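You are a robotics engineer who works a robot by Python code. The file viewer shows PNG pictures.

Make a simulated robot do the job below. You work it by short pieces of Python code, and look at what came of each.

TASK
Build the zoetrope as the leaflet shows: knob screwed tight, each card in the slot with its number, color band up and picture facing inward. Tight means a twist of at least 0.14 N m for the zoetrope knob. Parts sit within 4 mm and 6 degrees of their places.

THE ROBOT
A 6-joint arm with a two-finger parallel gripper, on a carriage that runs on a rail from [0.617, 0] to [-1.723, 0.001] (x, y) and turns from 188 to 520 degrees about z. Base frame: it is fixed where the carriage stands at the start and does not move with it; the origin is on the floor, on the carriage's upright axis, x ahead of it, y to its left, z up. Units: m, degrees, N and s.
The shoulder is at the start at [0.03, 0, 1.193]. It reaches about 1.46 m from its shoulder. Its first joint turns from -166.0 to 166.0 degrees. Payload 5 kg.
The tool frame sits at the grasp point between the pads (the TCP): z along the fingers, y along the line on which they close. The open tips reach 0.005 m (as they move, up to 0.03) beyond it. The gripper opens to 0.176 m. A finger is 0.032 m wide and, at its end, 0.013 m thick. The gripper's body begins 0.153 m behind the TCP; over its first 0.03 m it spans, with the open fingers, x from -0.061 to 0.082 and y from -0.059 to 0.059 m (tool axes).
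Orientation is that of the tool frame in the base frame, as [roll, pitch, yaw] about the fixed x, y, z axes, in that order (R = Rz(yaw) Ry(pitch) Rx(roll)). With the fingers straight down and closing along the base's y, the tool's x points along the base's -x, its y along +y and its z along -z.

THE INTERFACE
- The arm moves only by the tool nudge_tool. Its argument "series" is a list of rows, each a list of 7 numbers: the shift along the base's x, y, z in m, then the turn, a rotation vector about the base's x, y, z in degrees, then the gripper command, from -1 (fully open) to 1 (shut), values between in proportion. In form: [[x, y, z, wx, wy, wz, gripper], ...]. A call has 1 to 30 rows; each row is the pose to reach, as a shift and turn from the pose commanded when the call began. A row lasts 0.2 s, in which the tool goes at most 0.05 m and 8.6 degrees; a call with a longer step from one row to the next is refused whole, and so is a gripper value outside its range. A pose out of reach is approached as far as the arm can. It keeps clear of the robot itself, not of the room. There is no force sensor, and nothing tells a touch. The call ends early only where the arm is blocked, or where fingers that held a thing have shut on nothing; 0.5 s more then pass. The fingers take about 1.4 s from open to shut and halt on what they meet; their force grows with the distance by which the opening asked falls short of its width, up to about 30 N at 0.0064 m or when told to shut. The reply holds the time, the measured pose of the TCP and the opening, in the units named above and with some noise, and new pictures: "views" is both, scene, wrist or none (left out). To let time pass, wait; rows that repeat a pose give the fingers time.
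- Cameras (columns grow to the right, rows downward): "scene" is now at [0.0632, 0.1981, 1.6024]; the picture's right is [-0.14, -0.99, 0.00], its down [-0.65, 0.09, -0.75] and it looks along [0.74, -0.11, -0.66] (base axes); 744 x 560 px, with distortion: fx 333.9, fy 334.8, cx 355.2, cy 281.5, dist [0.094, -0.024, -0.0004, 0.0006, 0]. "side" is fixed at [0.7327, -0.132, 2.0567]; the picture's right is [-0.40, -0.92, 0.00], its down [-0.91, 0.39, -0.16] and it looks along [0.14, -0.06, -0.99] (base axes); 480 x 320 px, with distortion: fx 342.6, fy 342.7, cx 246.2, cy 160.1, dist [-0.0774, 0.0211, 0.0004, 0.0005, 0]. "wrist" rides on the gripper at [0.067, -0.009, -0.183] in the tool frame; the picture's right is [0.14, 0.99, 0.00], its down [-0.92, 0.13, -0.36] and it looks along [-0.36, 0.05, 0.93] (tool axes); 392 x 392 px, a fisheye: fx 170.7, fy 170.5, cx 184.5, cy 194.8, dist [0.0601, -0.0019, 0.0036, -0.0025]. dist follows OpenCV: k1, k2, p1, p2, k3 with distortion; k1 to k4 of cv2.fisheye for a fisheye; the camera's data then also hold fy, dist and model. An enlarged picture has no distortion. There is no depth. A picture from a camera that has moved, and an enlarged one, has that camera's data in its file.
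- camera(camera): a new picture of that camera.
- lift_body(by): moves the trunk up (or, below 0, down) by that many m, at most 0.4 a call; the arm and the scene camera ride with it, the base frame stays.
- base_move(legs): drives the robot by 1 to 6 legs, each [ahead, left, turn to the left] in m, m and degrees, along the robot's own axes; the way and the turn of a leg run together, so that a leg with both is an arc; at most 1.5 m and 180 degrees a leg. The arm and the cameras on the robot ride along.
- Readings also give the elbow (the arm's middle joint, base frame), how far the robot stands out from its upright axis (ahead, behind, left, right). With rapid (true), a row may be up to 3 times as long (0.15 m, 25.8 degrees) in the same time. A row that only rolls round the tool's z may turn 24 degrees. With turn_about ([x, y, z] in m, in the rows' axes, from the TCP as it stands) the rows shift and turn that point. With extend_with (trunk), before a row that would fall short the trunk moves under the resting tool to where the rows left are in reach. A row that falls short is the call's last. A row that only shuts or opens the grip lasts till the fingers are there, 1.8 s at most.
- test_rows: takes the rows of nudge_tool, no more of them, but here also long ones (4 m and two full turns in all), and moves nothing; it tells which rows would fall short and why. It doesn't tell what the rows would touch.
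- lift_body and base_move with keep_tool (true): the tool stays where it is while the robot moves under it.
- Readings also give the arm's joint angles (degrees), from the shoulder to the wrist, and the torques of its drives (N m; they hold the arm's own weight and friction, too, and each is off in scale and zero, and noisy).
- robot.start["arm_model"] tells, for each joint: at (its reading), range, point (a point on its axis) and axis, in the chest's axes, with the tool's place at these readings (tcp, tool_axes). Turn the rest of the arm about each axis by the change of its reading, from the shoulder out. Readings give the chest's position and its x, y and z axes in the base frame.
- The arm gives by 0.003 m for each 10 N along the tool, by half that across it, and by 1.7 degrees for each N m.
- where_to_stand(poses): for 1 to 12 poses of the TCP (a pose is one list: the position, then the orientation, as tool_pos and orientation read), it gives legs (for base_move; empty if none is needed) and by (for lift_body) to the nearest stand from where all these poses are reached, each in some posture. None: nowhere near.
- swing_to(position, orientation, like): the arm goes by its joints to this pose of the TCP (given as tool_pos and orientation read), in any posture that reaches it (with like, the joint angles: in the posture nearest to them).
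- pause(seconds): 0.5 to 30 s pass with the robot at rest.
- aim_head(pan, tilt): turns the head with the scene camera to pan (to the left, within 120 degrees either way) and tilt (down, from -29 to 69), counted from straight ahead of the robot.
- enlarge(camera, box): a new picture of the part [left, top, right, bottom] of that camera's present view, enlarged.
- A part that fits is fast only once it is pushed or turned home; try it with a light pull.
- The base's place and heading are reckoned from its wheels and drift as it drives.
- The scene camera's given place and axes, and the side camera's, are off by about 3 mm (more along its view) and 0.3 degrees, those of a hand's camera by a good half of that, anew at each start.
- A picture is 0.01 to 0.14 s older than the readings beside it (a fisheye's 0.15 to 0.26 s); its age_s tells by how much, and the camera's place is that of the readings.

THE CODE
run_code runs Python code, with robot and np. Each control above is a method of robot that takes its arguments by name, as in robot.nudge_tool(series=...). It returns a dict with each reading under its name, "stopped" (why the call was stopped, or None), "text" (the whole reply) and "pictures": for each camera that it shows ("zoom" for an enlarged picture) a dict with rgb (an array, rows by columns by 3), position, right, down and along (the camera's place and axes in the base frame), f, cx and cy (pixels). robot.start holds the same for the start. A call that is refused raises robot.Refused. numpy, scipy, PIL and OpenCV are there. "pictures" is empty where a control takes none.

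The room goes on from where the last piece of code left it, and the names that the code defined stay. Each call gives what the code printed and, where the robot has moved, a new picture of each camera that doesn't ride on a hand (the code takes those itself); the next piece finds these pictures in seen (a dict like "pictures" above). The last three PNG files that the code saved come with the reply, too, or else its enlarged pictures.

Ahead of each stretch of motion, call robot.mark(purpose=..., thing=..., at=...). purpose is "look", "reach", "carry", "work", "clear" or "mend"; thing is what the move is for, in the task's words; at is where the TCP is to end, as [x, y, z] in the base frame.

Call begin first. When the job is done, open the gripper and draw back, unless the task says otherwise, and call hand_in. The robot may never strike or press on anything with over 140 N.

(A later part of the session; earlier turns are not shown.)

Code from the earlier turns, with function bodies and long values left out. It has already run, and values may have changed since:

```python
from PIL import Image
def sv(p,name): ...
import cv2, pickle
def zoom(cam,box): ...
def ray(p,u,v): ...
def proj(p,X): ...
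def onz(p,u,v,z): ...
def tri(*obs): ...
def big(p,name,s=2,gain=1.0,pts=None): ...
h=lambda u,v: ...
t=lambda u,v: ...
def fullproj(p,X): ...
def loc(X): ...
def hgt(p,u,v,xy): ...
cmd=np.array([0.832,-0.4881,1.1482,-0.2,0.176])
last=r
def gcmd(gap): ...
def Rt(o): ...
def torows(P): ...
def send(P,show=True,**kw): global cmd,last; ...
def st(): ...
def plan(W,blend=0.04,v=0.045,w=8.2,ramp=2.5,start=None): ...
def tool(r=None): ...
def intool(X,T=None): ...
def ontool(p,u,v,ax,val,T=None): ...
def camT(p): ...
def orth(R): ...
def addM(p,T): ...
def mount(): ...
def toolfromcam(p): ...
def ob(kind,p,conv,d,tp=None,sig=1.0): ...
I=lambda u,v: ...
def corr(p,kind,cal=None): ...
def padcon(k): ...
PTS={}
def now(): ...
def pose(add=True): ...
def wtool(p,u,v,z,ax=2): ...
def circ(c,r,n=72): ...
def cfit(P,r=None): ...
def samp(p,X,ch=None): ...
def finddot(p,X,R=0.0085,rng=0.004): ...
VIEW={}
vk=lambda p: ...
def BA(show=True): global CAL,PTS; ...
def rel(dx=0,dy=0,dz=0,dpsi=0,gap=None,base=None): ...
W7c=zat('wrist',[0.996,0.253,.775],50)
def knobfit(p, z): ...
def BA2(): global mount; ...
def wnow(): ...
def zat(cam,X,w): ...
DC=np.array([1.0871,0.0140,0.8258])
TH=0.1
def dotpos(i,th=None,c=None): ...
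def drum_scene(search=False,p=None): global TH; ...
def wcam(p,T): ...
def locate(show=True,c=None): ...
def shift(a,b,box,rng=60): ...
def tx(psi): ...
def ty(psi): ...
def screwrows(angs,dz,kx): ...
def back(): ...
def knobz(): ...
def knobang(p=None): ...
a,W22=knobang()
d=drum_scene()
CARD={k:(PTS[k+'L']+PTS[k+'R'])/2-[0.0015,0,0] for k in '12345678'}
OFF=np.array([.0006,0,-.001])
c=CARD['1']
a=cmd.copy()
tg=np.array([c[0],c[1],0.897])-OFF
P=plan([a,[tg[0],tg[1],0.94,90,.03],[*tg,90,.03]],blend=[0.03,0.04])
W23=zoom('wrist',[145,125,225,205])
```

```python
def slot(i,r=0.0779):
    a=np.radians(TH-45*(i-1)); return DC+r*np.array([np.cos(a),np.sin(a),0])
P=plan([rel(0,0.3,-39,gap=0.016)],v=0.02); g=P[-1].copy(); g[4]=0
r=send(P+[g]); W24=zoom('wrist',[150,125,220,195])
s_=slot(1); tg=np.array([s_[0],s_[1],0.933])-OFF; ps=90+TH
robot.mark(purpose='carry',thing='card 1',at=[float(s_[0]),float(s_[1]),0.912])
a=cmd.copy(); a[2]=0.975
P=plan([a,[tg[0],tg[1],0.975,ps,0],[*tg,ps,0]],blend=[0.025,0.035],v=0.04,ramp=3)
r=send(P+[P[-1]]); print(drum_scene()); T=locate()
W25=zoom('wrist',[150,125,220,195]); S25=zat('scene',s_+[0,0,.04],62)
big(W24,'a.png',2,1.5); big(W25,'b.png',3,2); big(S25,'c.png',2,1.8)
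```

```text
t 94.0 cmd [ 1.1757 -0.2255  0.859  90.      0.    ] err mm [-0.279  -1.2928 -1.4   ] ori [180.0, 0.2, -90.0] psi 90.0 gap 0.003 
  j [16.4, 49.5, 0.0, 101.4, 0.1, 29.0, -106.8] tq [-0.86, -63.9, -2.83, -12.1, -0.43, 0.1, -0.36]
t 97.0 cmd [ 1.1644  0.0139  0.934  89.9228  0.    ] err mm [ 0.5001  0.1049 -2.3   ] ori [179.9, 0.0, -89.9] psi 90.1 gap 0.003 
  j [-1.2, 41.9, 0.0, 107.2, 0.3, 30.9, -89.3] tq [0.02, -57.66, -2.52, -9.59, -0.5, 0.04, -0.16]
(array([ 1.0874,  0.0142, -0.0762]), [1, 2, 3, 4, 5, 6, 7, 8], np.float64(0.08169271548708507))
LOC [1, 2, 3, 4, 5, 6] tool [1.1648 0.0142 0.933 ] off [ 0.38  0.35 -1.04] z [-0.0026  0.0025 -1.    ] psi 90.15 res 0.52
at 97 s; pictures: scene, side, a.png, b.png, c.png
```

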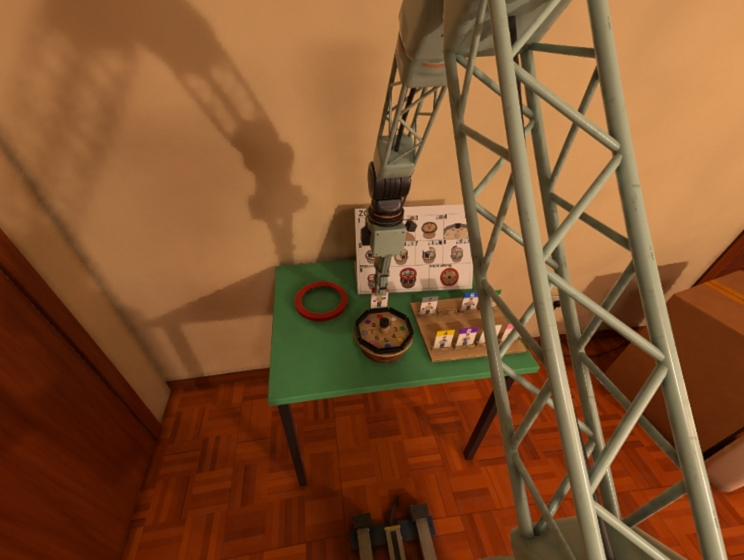

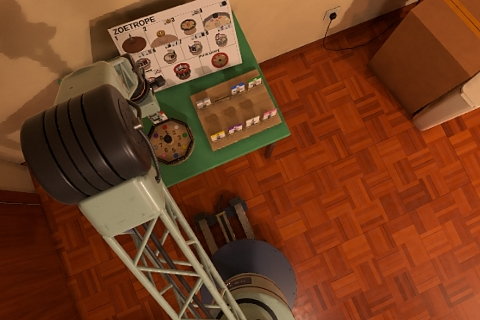

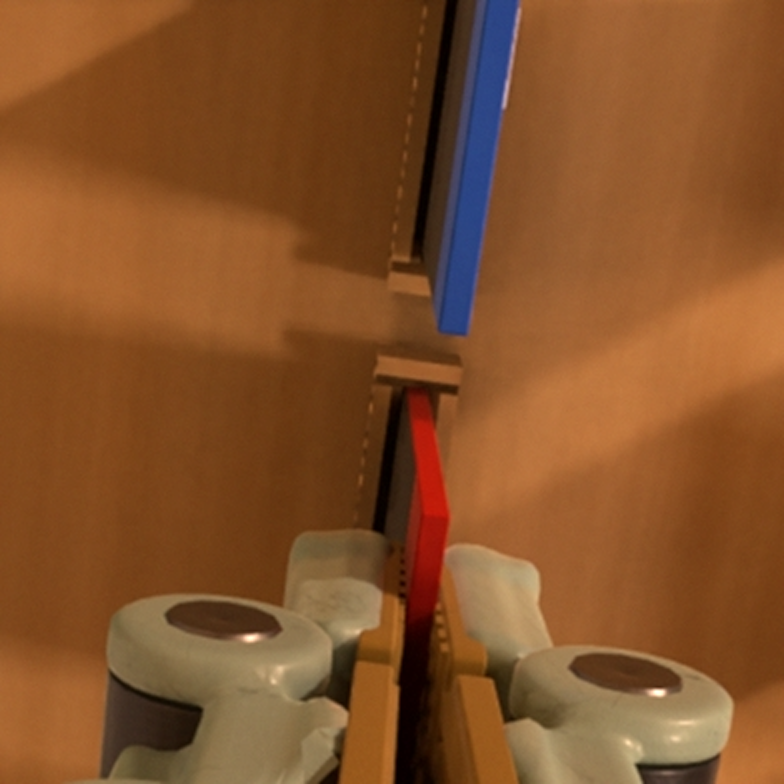

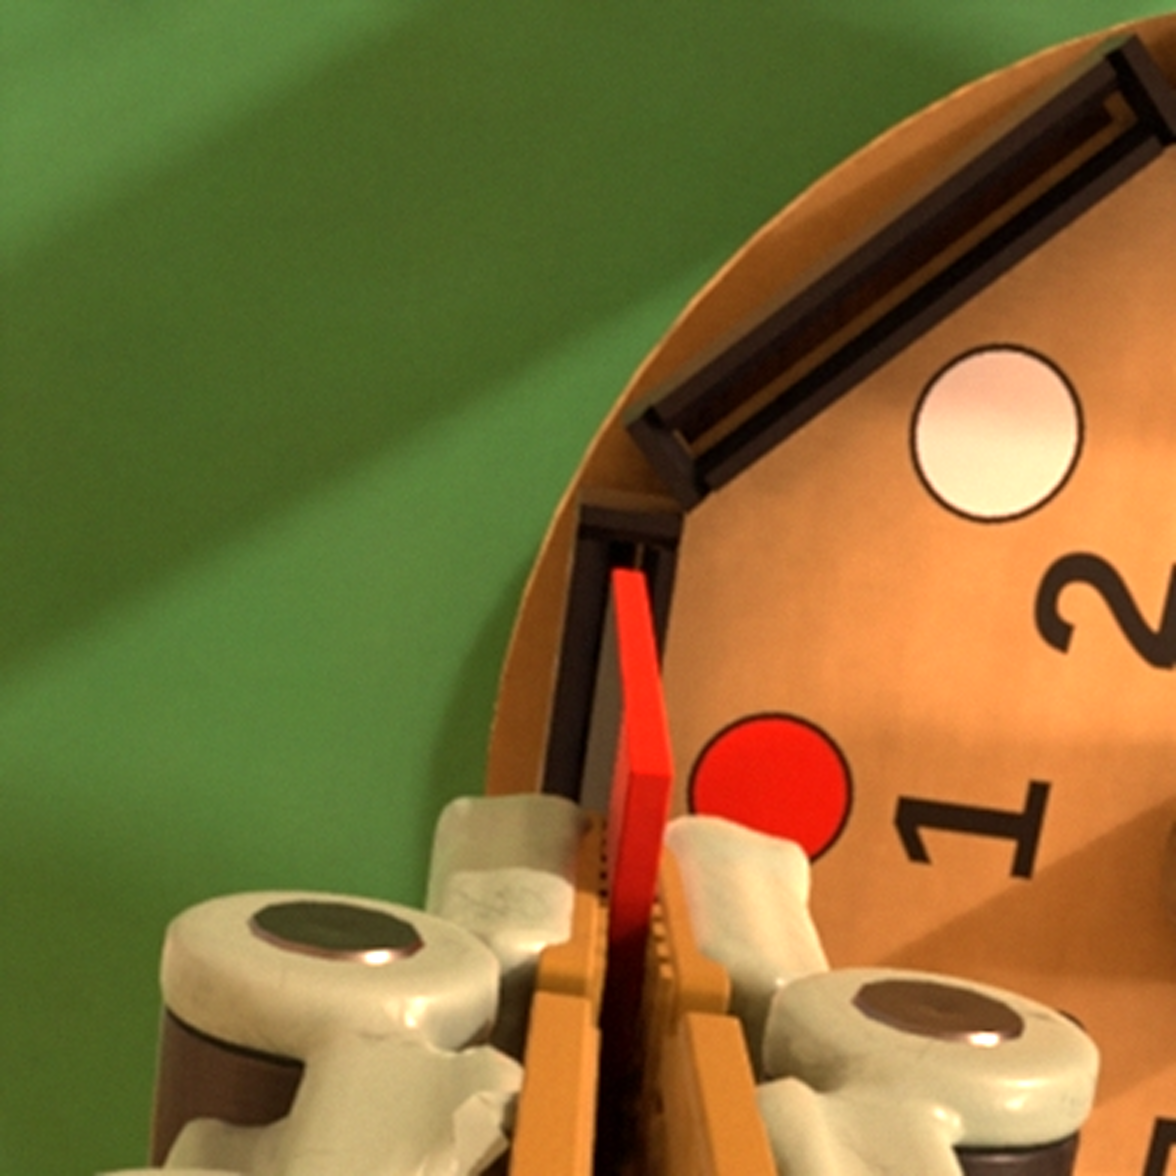

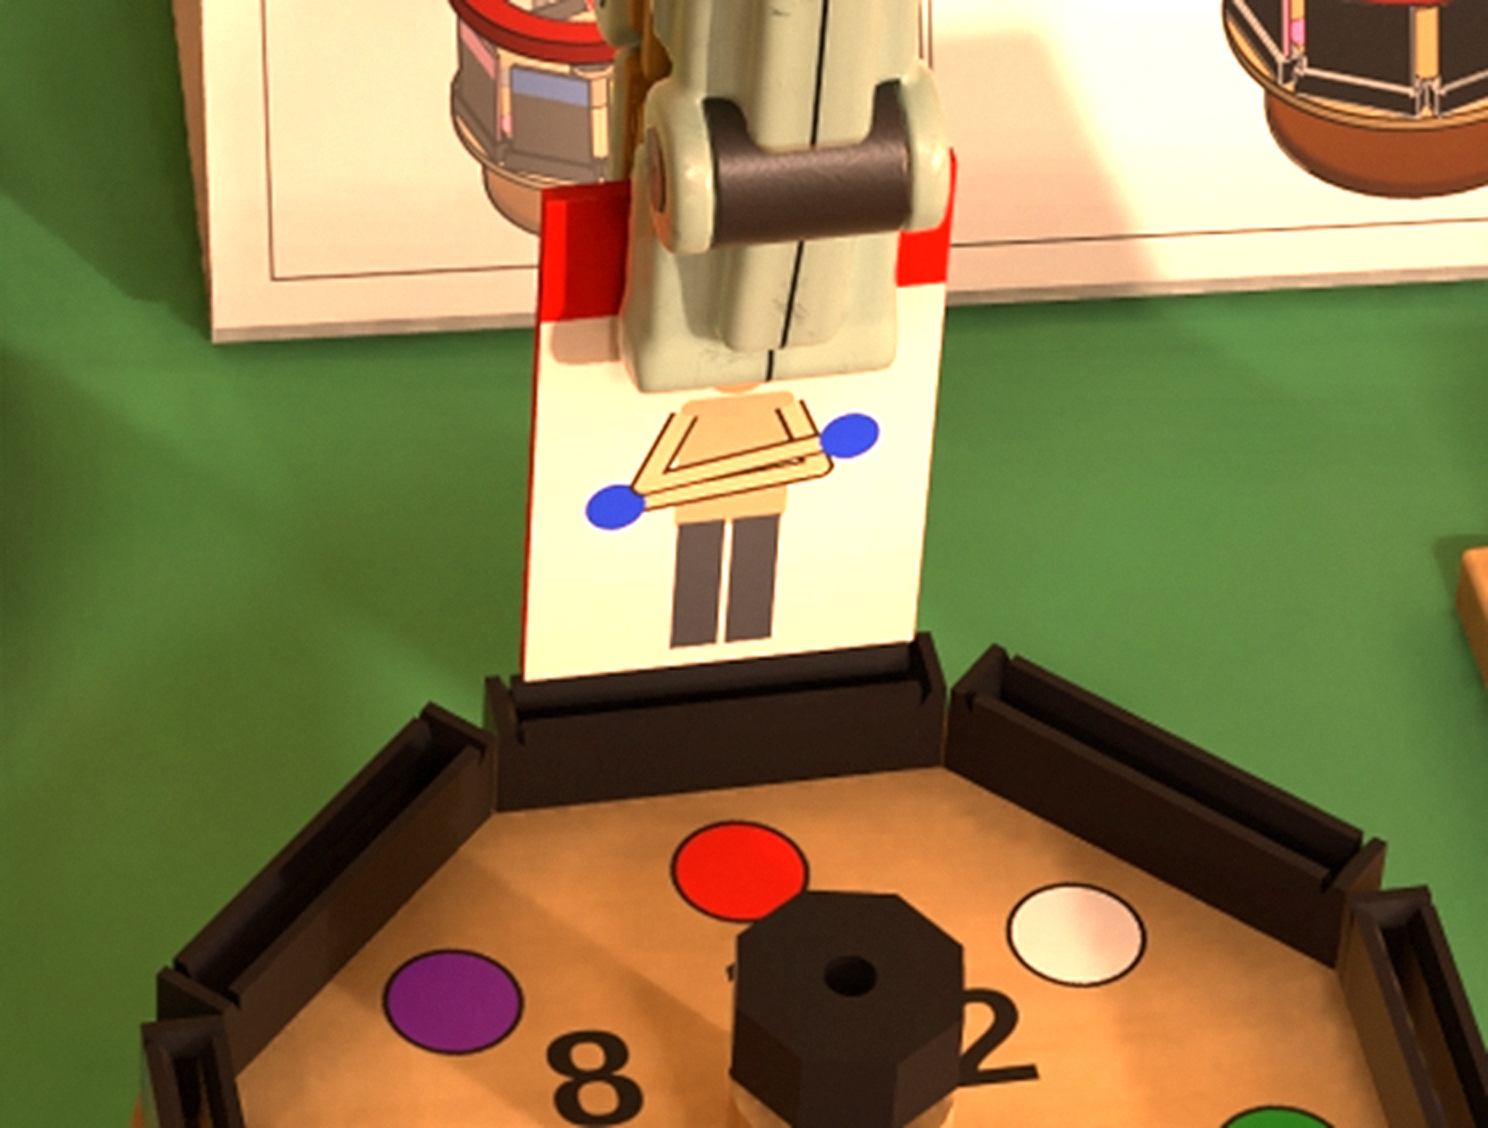

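```python
def sloc(i,X):
    a=np.radians(TH-45*(i-1)); e1=np.array([np.cos(a),np.sin(a),0]); e2=np.cross([0,0,1],e1); d=np.array(X)-DC
    return np.array([d@e1,d@e2,d[2]])*1000
w=wcam(W25,T); s=corr(S25,'s')
for n,a,b in [('bottom front R',(643,572),(914,639)),('top front R',(671,776),(958,160))]:
    X,e=tri((w,*t(*a)),(s,*h(*b))); print(n,sloc(1,X),e,intool(X,T))
def onplane(p,u,v,X0,n):
    o,d=ray(p,u,v); return o+d*((X0-o)@n)/(d@n)
print('bottom L',sloc(1,onplane(s,*h(525,683),slot(1,.0764),np.array([1.,0,0]))))
print('slot end',[sloc(1,onz(w,*t(*uv),DC[2]+.0165)) for uv in [(580,523),(681,534)]],[sloc(1,onz(w,*t(*uv),DC[2])) for uv in [(583,502),(685,513)]])
print([wtool(W25,*t(*uv),.086) for uv in [(613,568),(643,572)]],[wtool(W25,*t(*uv),.001) for uv in [(633,772),(671,776)]])
```

```text
bottom front R [ 76.2299 -25.4521  21.5769] [0.3, 0.3] [26.0089  1.3302 85.5217]
top front R [ 76.1595 -25.2599 106.7775] [0.4, 0.4] [25.6039  1.6245  0.3223]
bottom L [76.3653 26.0731 20.5797]
slot end [array([ 83.0093, -28.3003,  16.5   ]), array([ 72.9101, -28.6472,  16.5   ])] [array([ 82.6504, -28.1811,   0.    ]), array([ 71.8668, -28.5661,   0.    ])]
[array([25.6656, -1.7361, 86.    ]), array([25.6846,  1.2402, 86.    ])] [array([24.9853, -1.1462,  1.    ]), array([25.0669,  1.4946,  1.    ])]
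at 97 s; pictures: none, as the robot has not moved
```

```python
r=send([rel(0.1,-0.2,z) for z in (-2,-5,-8,-12,-17,-21,-23.5,-24)]); print(drum_scene()); T=locate()
W26=zoom('wrist',[150,125,220,195]); S26=zat('scene',s_+[0,0,.04],62)
d,m=shift(S25,S26,(285,195,450,290),90); s2=corr(S26,'s'); nx=np.array([1.,0,0])
print(sloc(1,onplane(s,368,242,slot(1,.0764),nx)),sloc(1,onplane(s2,368+d[0],242+d[1],slot(1,.0764),nx)),m)
big(W26,'b.png',2,2); big(S26,'c.png',1,1.8)
```

```text
t 99.0 cmd [ 1.1645  0.0137  0.91   89.9228  0.    ] err mm [0.9001 0.7049 0.1   ] ori [179.8, 0.0, -89.9] psi 90.1 gap 0.003 
  j [-1.2, 43.6, 0.0, 107.2, 0.2, 29.4, -89.2] tq [-0.96, -56.19, -1.69, -9.99, -0.54, -0.27, -0.24]
(array([1.0875, 0.0141, 0.1018]), [1, 2, 3, 4, 5, 6, 7, 8], np.float64(0.581267529378718))
LOC [1, 2, 3, 4, 5, 6] tool [1.1645 0.0143 0.9077] off [-0.02  0.59 -2.26] z [ 0.0087 -0.0009 -1.    ] psi 90.31 res 1.64
[76.3988 -0.6489 53.2511] [76.3986 -0.7698 31.4115] 0.886975
at 99 s; pictures: scene, side, b.png, c.png
```

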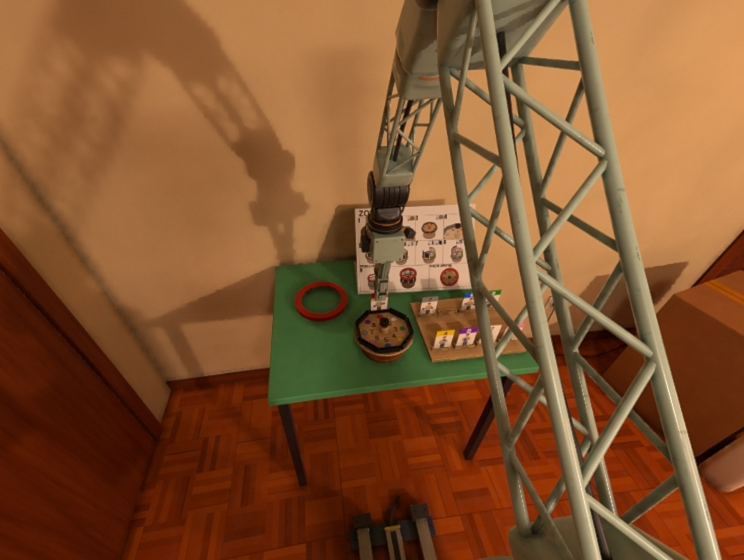

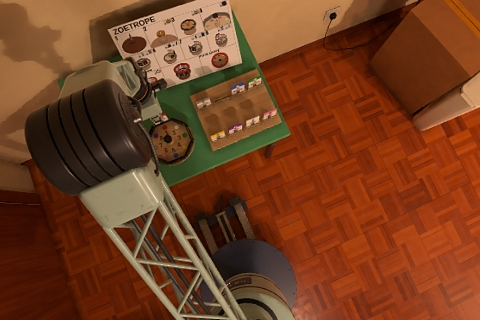

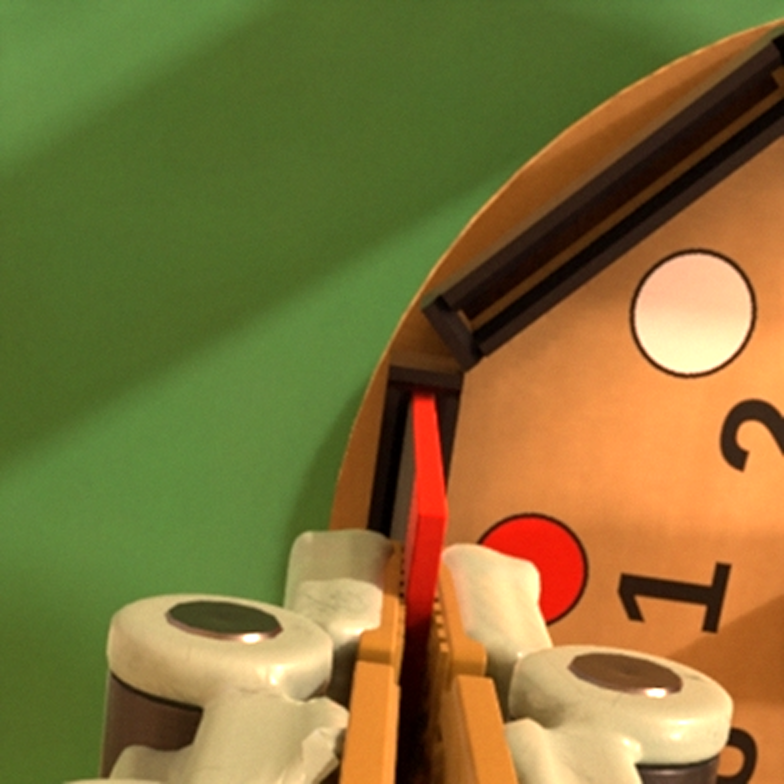

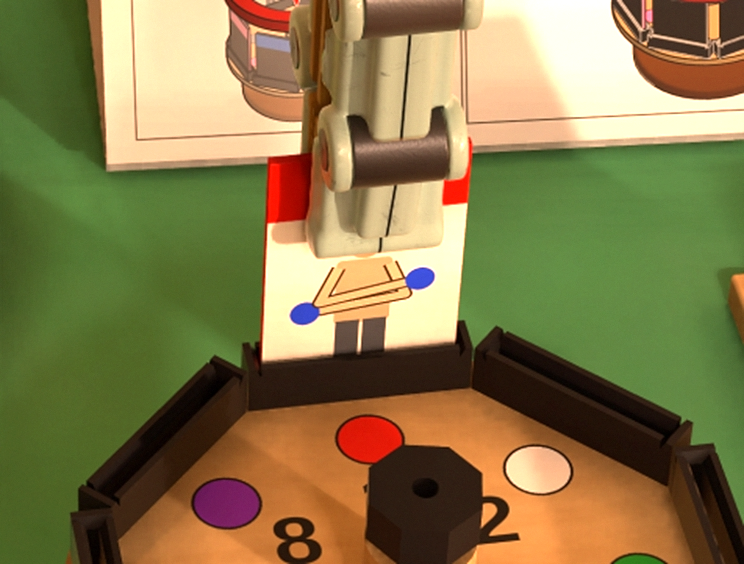

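```python
robot.mark(purpose='work',thing='card 1',at=[float(s_[0]),float(s_[1]),0.912])
def cs(a,b): return 'card',shift(a,b,(285,262,450,340),30)[0],'slot',shift(a,b,(235,375,480,465),30)[0],'bg',shift(a,b,(80,100,200,190),30)[0]
r=send([rel(0,0,z) for z in (-1.5,-2)]); S27=zat('scene',s_+[0,0,.04],62); print(cs(S26,S27))
r=send([rel(0,0,z) for z in (3,6,7.5)]); S28=zat('scene',s_+[0,0,.04],62); print(cs(S26,S28))
print('slot at rest',shift(S26,S25,(235,375,480,465),30)[0])
Image.fromarray(np.clip(np.hstack([S27['rgb'],S28['rgb']])*1.8,0,255).astype(np.uint8)).save('b.png')
```

```text
t 99.5 cmd [ 1.1645  0.0137  0.908  89.9228  0.    ] err mm [0.7001 0.7049 1.8   ] ori [179.9, 0.0, -89.9] psi 90.1 gap 0.003 
  j [-1.2, 43.6, 0.0, 107.4, 0.2, 29.1, -89.2] tq [2.06, -52.27, -3.29, -10.0, -0.29, -0.33, -0.26]
('card', array([0.0863, 1.3215]), 'slot', array([0.0569, 0.6151]), 'bg', array([-0.0722,  0.2056]))
t 100.4 cmd [ 1.1645  0.0137  0.9155 89.9228  0.    ] err mm [ 0.3001 -1.1951 -0.5   ] ori [180.0, 0.0, -89.9] psi 90.1 gap 0.003 
  j [-1.3, 43.2, 0.0, 107.5, 0.1, 29.3, -89.1] tq [0.61, -57.72, -2.92, -10.67, -0.33, -0.1, -0.19]
('card', array([  1.385 , -10.0116]), 'slot', array([-0.2037, -2.2756]), 'bg', array([-0.0093, -0.0266]))
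slot at rest [-0.3599 -3.6171]
at 100 s; pictures: scene, side, b.png
```

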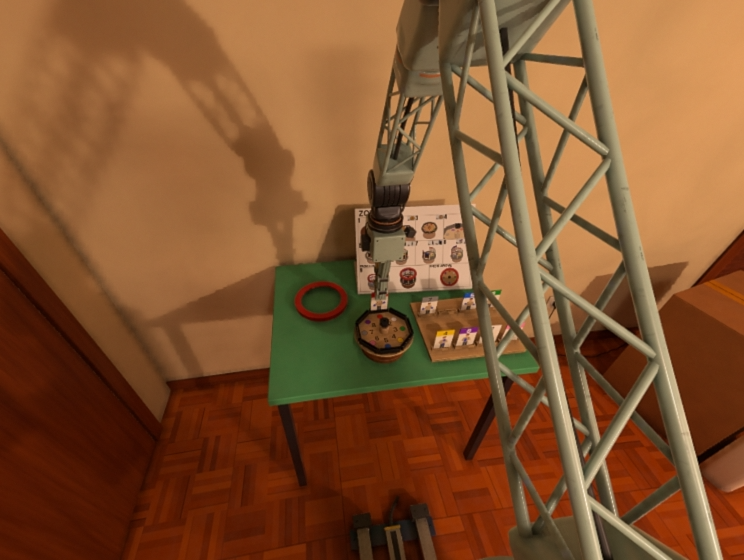

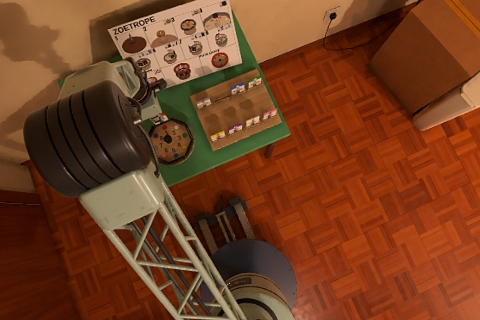

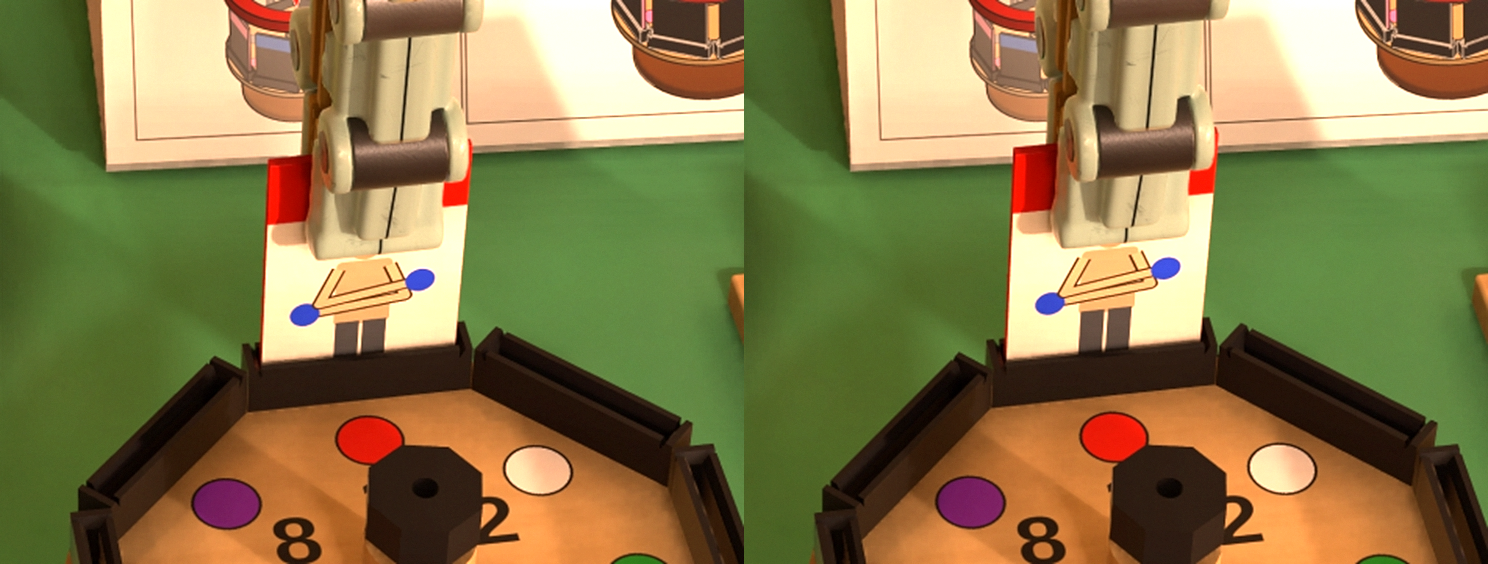

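```python
r=send([rel(0,0.2,z) for z in (-3,-7,-10,-11)]); S29=zat('scene',s_+[0,0,.04],62); print(cs(S26,S29))
W29=zoom('wrist',[150,125,220,195]); big(W29,'b.png',2,2); big(S29,'c.png',1,1.8)
wq=wcam(W7c,VIEW[vk(W7c)]); Cq=(PTS['d3']+PTS['d7'])/2; a=PTS['d1']-PTS['d5']; a/=np.linalg.norm(a); b=np.cross([0,0,1],a)
for n,uv,z in [('floor out L',(207,518),0),('floor out R',(1041,564),0),('in wall top',(600,601),.013),('chamfer',(600,622),.0145),('outer ch',(600,511),.0145),('end ch L',(177,540),.0165),('end ch R',(1076,590),.0165)]:
    X=onz(wq,*t(*uv),Cq[2]+z)-Cq; print(n,round(X@a*1000,2),round(X@b*1000,2))
```

```text
t 101.4 cmd [ 1.1645  0.0139  0.9045 89.9228  0.    ] err mm [1.3001 0.8049 4.8   ] ori [180.0, 0.0, -89.9] psi 90.1 gap 0.003 
  j [-1.2, 43.6, 0.0, 107.4, 0.3, 28.9, -89.3] tq [0.98, -47.71, -1.58, -7.91, -0.72, 0.49, -0.07]
('card', array([-0.3976,  2.7717]), 'slot', array([-0.2754,  1.5725]), 'bg', array([-0.0738,  0.8538]))
floor out L -80.2 -27.59
floor out R -80.19 27.57
in wall top -76.01 -1.55
chamfer -74.75 -1.49
outer ch -81.06 -1.84
end ch L -78.02 -27.8
end ch R -77.98 27.82
at 101 s; pictures: scene, side, b.png, c.png
```

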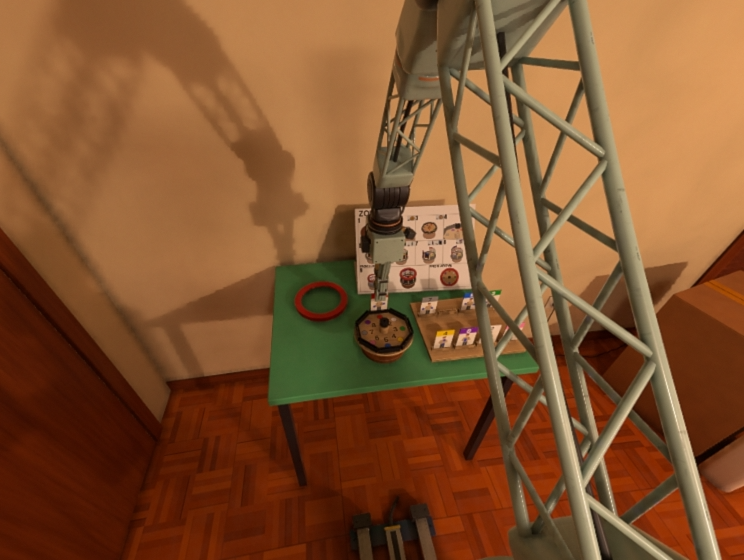

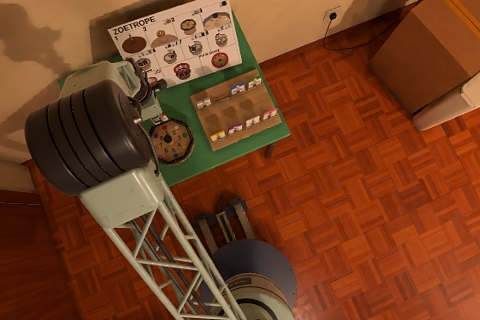

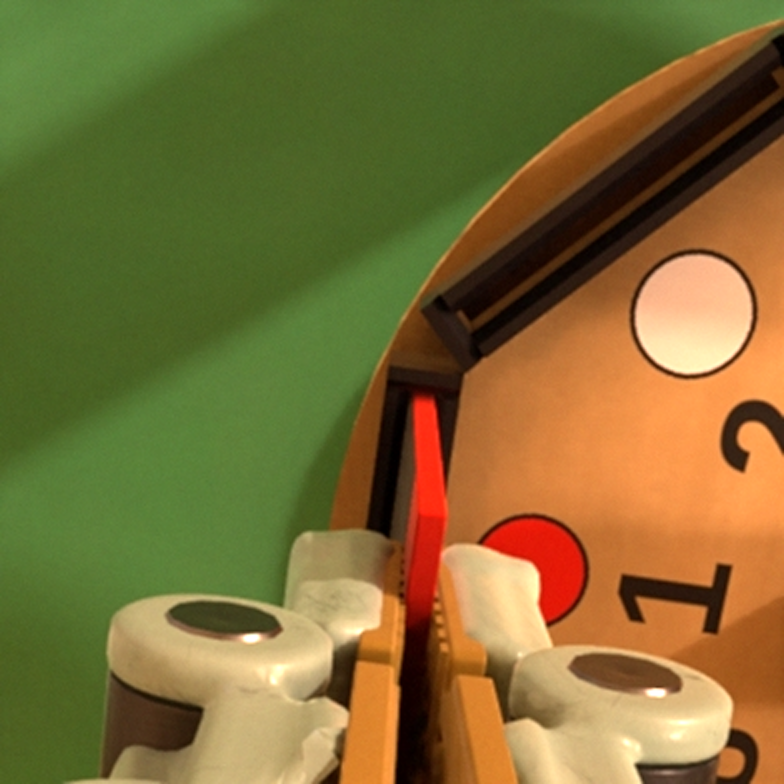

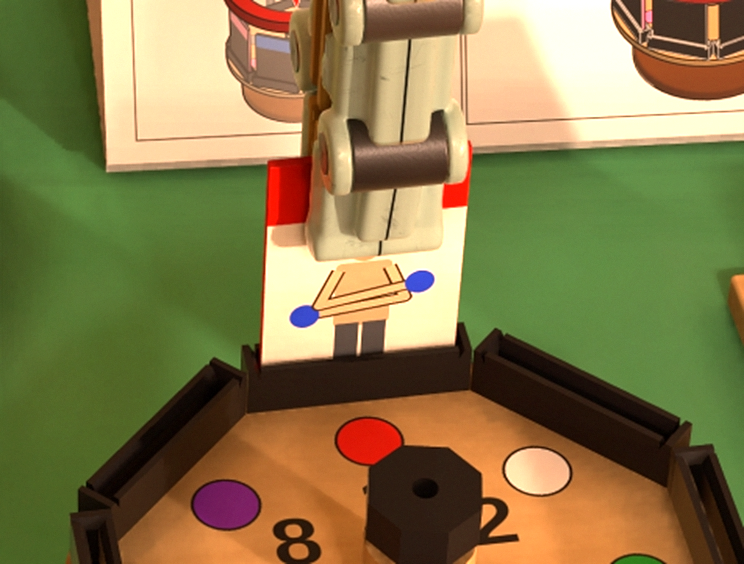

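```python
def release_and_reach(i,k,psi,up=0.965,zrel=0.9125):
    robot.mark(purpose='clear',thing='card %d'%i,at=[float(cmd[0]),float(cmd[1]),up])
    a=cmd.copy(); a[2]=zrel; g=a.copy(); g[4]=0.024
    send(([a] if abs(cmd[2]-zrel)>.0005 else [])+[g],show=False)
    c=CARD[str(k)]; tg=np.array([c[0],c[1],0.858])-OFF
    robot.mark(purpose='reach',thing='card %d'%k,at=[float(c[0]),float(c[1]),0.858])
    a0=cmd.copy(); a0[2]=0.945; a=cmd.copy(); a[2]=up+.01
    P=plan([a0,a,[tg[0],tg[1],up,psi,.03],[tg[0],tg[1],0.90,psi,.03],[*tg,psi,.024]],blend=[0.001,0.03,0.05,0.001],v=0.04,ramp=3)
    send(P+[P[-1]]); pose()
    p=zoom('wrist',[150,145,220,215]); T=toolfromcam(p)
    big(p,'a.png',2,1.6,proj(corr(p,'w'),T[0]+np.array([[x,y,0.0003] for x in(-.026,.026) for y in (-.0015,.0015)])@T[1].T))
    q=zat('scene',DC+[0,0,.04],100); print(drum_scene(p=q)); big(q,'c.png',1,1.6); return p
W30=release_and_reach(1,2,90)
```

```text
t 105.9 cmd [ 1.0359 -0.2958  0.859  90.      0.024 ] err mm [-0.7829  0.6947 -0.7   ] ori [-180.0, 0.2, -89.9] psi 90.1 gap 0.0248 
  j [25.5, 44.8, 0.0, 116.2, 0.5, 19.2, -116.2] tq [-1.0, -53.74, -2.91, -8.43, -0.63, -0.09, -0.25]
tool [ 1.0355 -0.2957  0.8587] off mm [-0.43  0.12 -0.32] zaxis [-0.001   0.0043 -1.    ] psi 90.16
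(array([ 1.0873,  0.0143, -0.1834]), [1, 2, 3, 4, 5, 6, 7, 8], np.float64(0.0886510490604175))
at 106 s; pictures: scene, side, a.png, c.png
```

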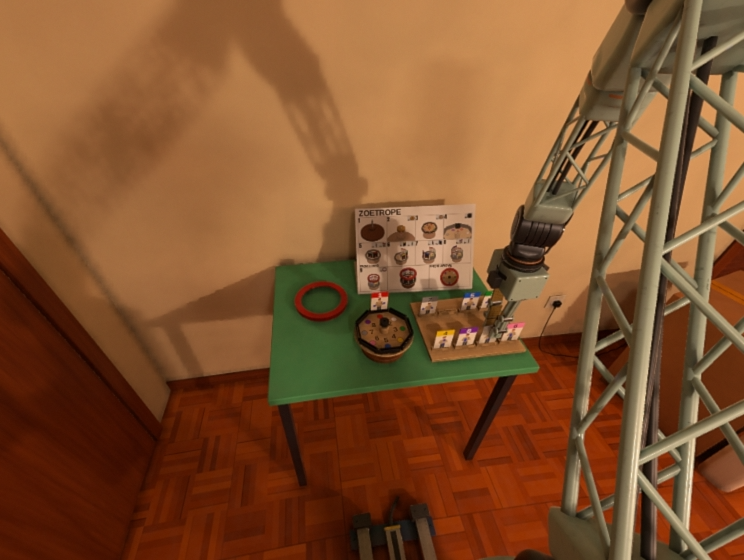

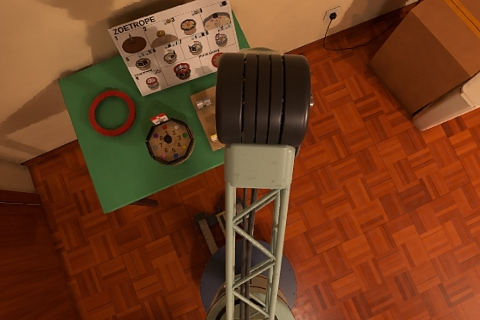

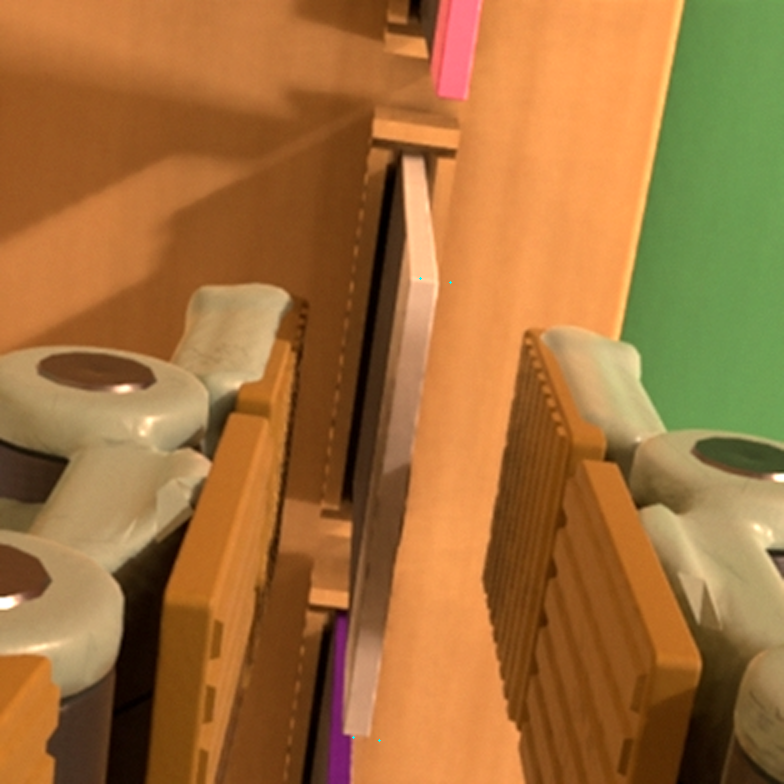

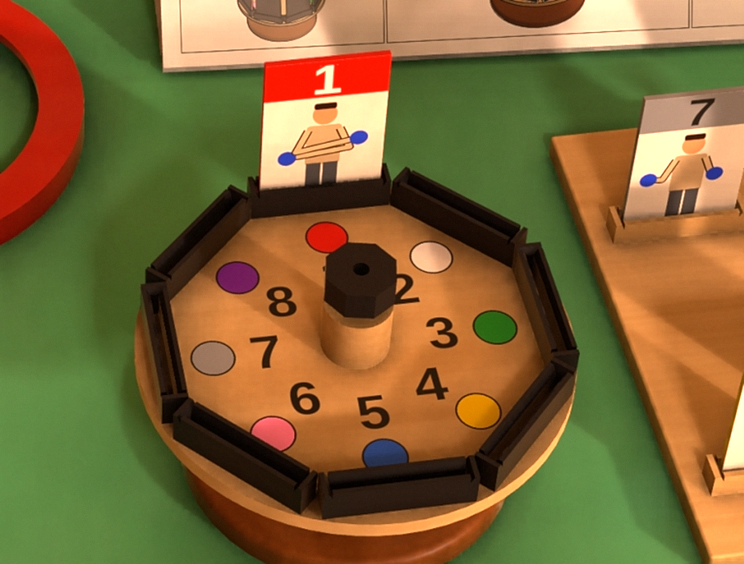

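```python
def crop(p,box,s,gain,pts=None):
    im=np.clip(np.asarray(p['rgb']).astype(float)*gain,0,255).astype(np.uint8); im=cv2.resize(im,None,fx=s,fy=s,interpolation=cv2.INTER_CUBIC)
    for q in ([] if pts is None else pts): cv2.circle(im,(int(round((q[0]+.5)*s-.5)),int(round((q[1]+.5)*s-.5))),2,(0,255,255),-1)
    return im[int(box[1]*s):int(box[3]*s),int(box[0]*s):int(box[2]*s)]
def check(k):
    global HT,HW,HS
    HT=T=locate(); s_=slot(k); B=T[0]+T[1]@[0,0,.0855]; print('nominal bottom in slot frame',sloc(k,B)-[77.9,0,0],'base',(B-s_)*1000)
    a=np.radians(TH-45*(k-1)); e1=np.array([np.cos(a),np.sin(a),0]); e2=np.cross([0,0,1],e1)
    Q=np.array([[s_[0],s_[1],B[2]+z]+u*e2+v*e1 for z in (0,.085) for u in(-.026,.026) for v in(-.0015,.0015)])
    HW=zoom('wrist',[150,125,220,195]); HS=zat('scene',s_+[0,0,.05],62)
    A=crop(HW,(140,140,280,280),5,2,proj(wcam(HW,T),Q)); Bm=crop(HS,(200,100,550,450),2,1.8,proj(corr(HS,'s'),Q))
    Image.fromarray(np.hstack([A,Bm])).save('a.png')
def carry(k,psi,dx=0,dy=0,via=None):
    send([rel(dx,dy,gap=0.012),rel(dx,dy,gap=0)],show=False); print('gap',last['finger_gap'])
    assert 0.0005<last['finger_gap']<0.005
    s_=slot(k); tg=np.array([s_[0],s_[1],0.933])-OFF; ps=psi+TH
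    robot.mark(purpose='carry',thing='card %d'%k,at=[float(s_[0]),float(s_[1]),0.912])
    a0=cmd.copy(); a0[2]=0.895; a=cmd.copy(); a[2]=1.0
    P=plan([a0,a,[tg[0],tg[1],1.03,ps,0],[*tg,ps,0]],blend=[0.001,0.05,0.03],v=0.04,ramp=3)
    send(P+[P[-1]]); check(k)
carry(2,45,dx=1.0)
```

```text
gap 0.0028
t 110.3 cmd [ 1.1414 -0.0413  0.934  44.8166  0.    ] err mm [-0.707   2.1597 -0.6   ] ori [179.9, 0.0, -135.0] psi 45.0 gap 0.0028 
  j [3.0, 40.7, 0.0, 110.2, 0.1, 29.2, -48.2] tq [0.67, -56.24, -3.26, -11.51, -0.18, 0.2, -0.33]
LOC [2, 3, 4, 5, 6, 7] tool [ 1.1423 -0.041   0.9317] off [ 0.86  0.27 -2.27] z [-0.0006 -0.0001 -1.    ] psi 44.90 res 0.42
nominal bottom in slot frame [-0.044   0.3292 20.4298] base [ 0.2025  0.2633 20.4298]
at 110 s; pictures: scene, side, a.png
```

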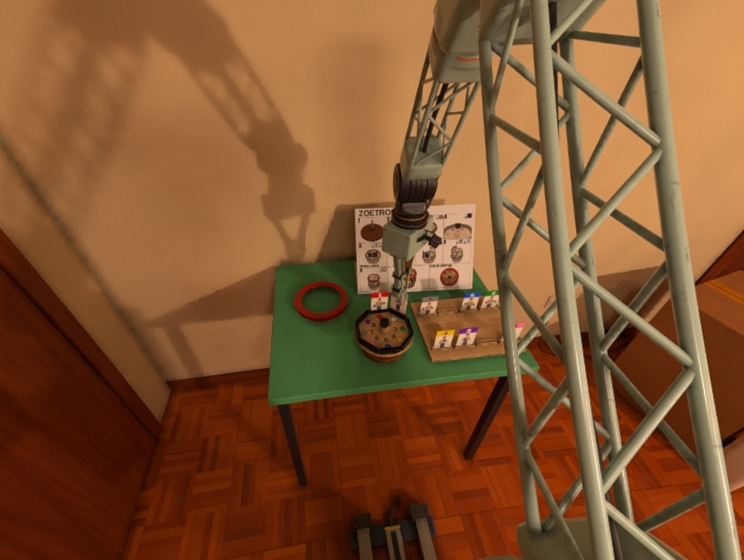

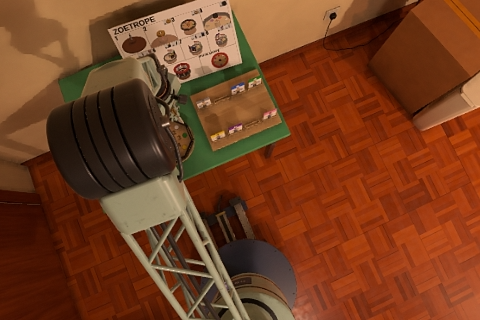

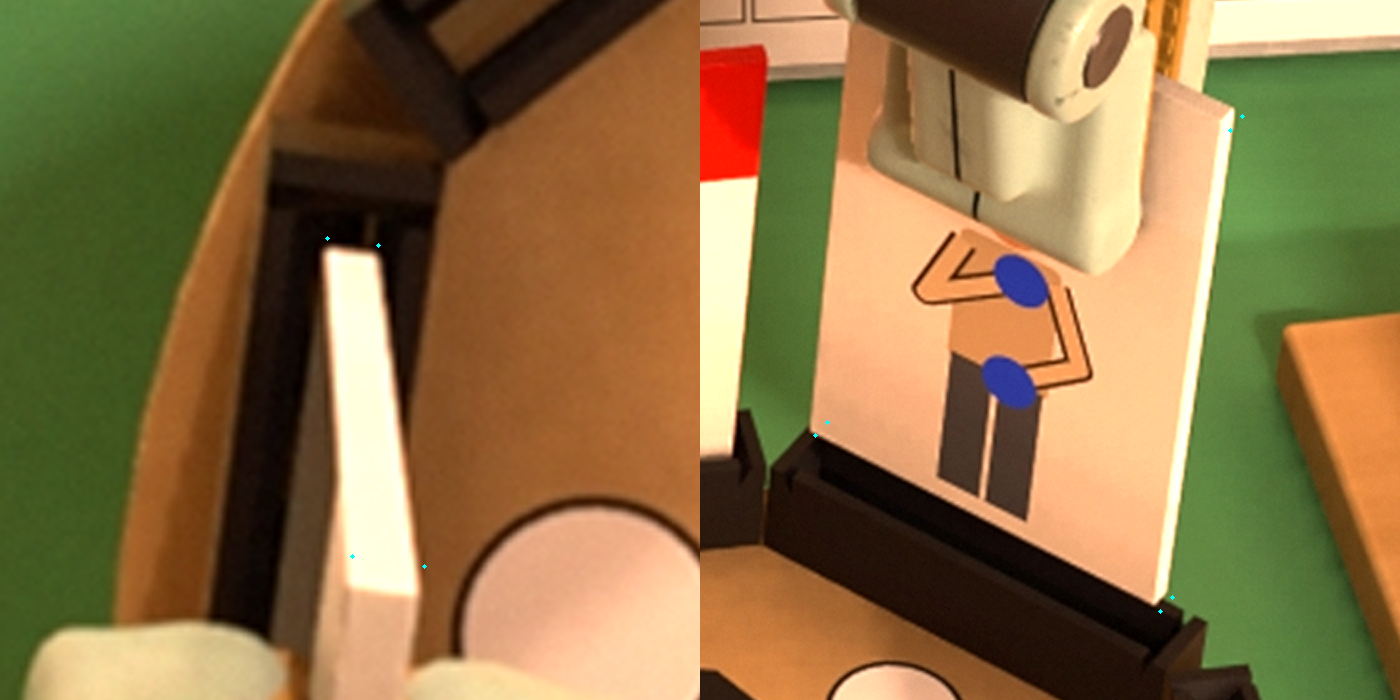

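```python
def tl(u,v): return (tx(cmd[3])*u+ty(cmd[3])*v)[:2]
d=tl(.5,0); r=send([rel(*d,z) for z in (-2,-5,-9,-14,-18,-20)]); print(drum_scene()); check(2); Image.open('a.png').save('b.png')
r=send([rel(0,0,z) for z in (-2,-3.2)]); th=TH; print(drum_scene()); TH=th; big(zat('scene',slot(2)+[0,0,.05],62),'c.png',1,1.8)
```

```text
t 111.9 cmd [ 1.1411 -0.0416  0.914  44.8166  0.    ] err mm [-0.1523 -0.6879 -1.3   ] ori [179.8, -0.1, -135.0] psi 45.0 gap 0.0028 
  j [3.1, 42.3, 0.0, 110.4, 0.1, 27.5, -48.4] tq [-0.47, -56.76, -3.25, -11.45, -0.38, 0.21, -0.26]
(array([ 1.0872,  0.014 , -0.1394]), [1, 2, 3, 4, 5, 6, 7, 8], np.float64(0.07598038284658011))
LOC [2, 3, 4, 5, 6, 7] tool [ 1.1421 -0.042   0.9121] off [ 1.   -0.38 -1.94] z [-0.0032  0.0006 -1.    ] psi 44.87 res 0.33
nominal bottom in slot frame [ 0.3264 -0.7011  0.7631] base [-0.2667 -0.7259  0.7631]
t 112.5 cmd [ 1.1411 -0.0416  0.9108 44.8166  0.    ] err mm [ 1.4477 -0.8879  0.2   ] ori [179.6, -0.2, -135.1] psi 44.9 gap 0.0028 
  j [3.1, 42.5, 0.0, 110.4, 0.2, 27.4, -48.4] tq [-0.68, -53.25, -1.19, -9.07, -0.39, -0.22, -0.25]
(array([ 1.0874,  0.0144, -0.5554]), [1, 2, 3, 4, 6, 7, 8], np.float64(0.5733240635041413))
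at 113 s; pictures: scene, side, a.png, b.png, c.png
```

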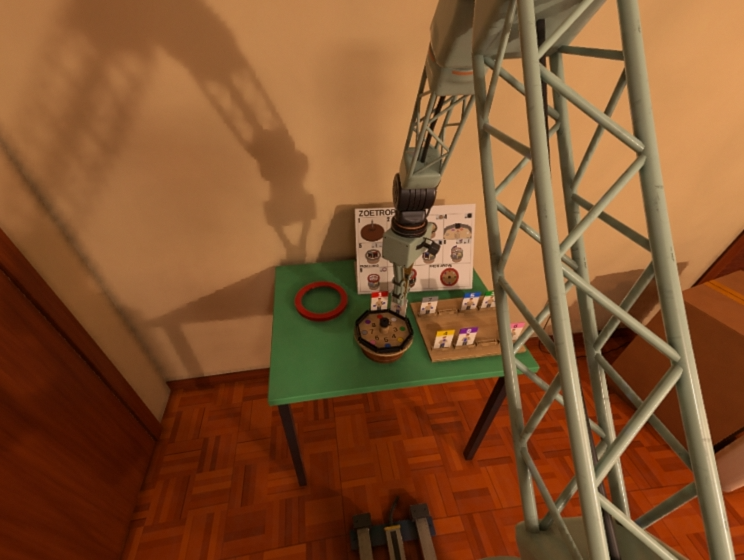

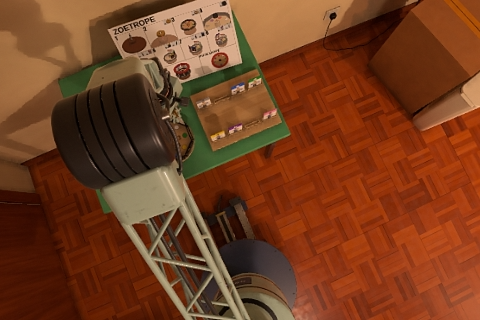

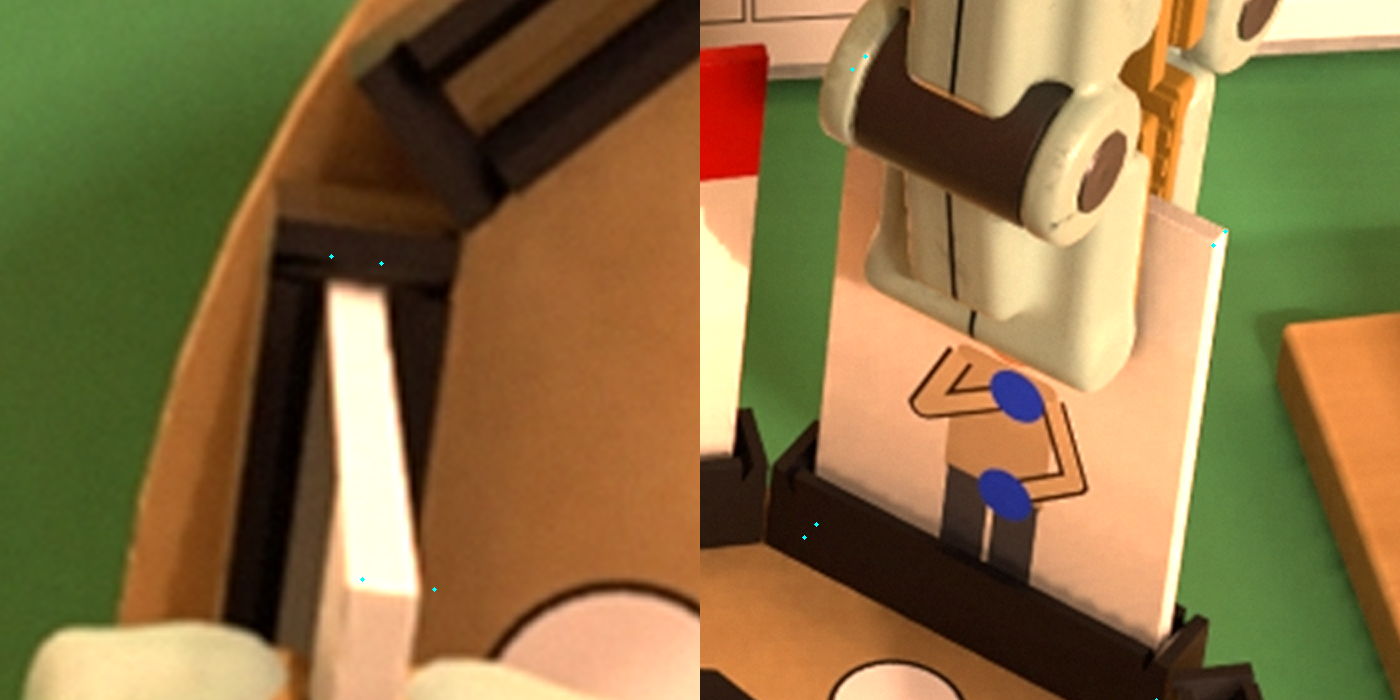

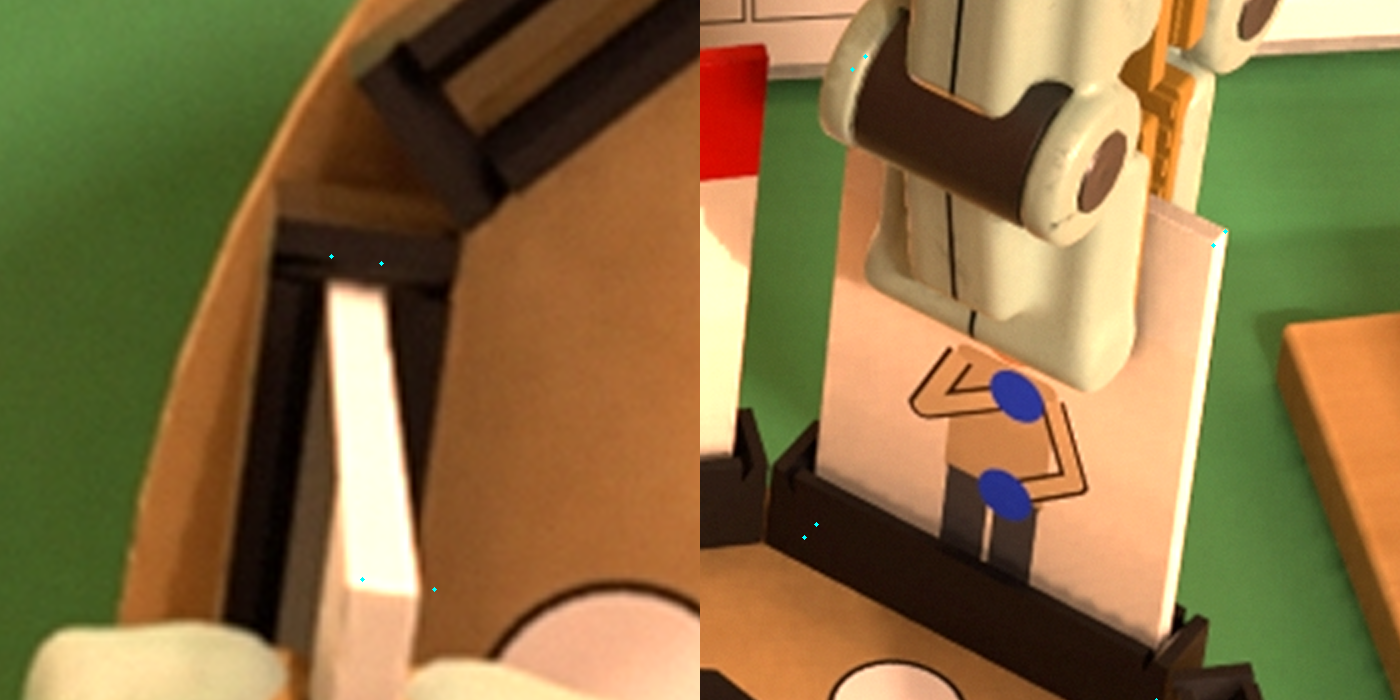

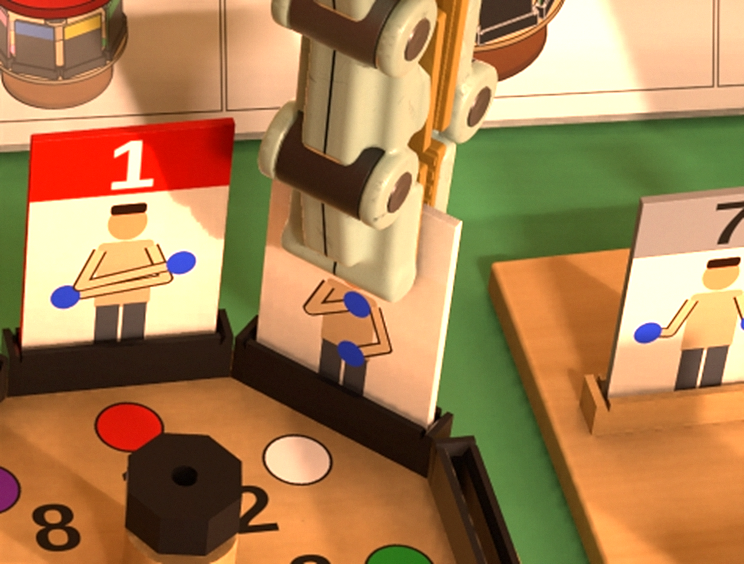

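```python
W30=release_and_reach(2,3,90,zrel=cmd[2])
```

```text
t 116.7 cmd [ 1.1753 -0.366   0.859  90.      0.024 ] err mm [-0.6183  0.2177  0.    ] ori [179.9, 0.0, -89.9] psi 90.1 gap 0.0236 
  j [25.5, 52.1, 0.0, 93.9, -0.1, 34.0, -115.7] tq [-0.09, -65.15, -1.22, -11.42, -0.51, -0.06, -0.25]
tool [ 1.176  -0.3654  0.8587] off mm [ 0.69  0.58 -0.27] zaxis [-0.0019 -0.0011 -1.    ] psi 90.05
(array([ 1.0872,  0.0145, -0.2114]), [1, 2, 3, 4, 5, 6, 7, 8], np.float64(0.08715864318533079))
at 117 s; pictures: scene, side, a.png, c.png
```

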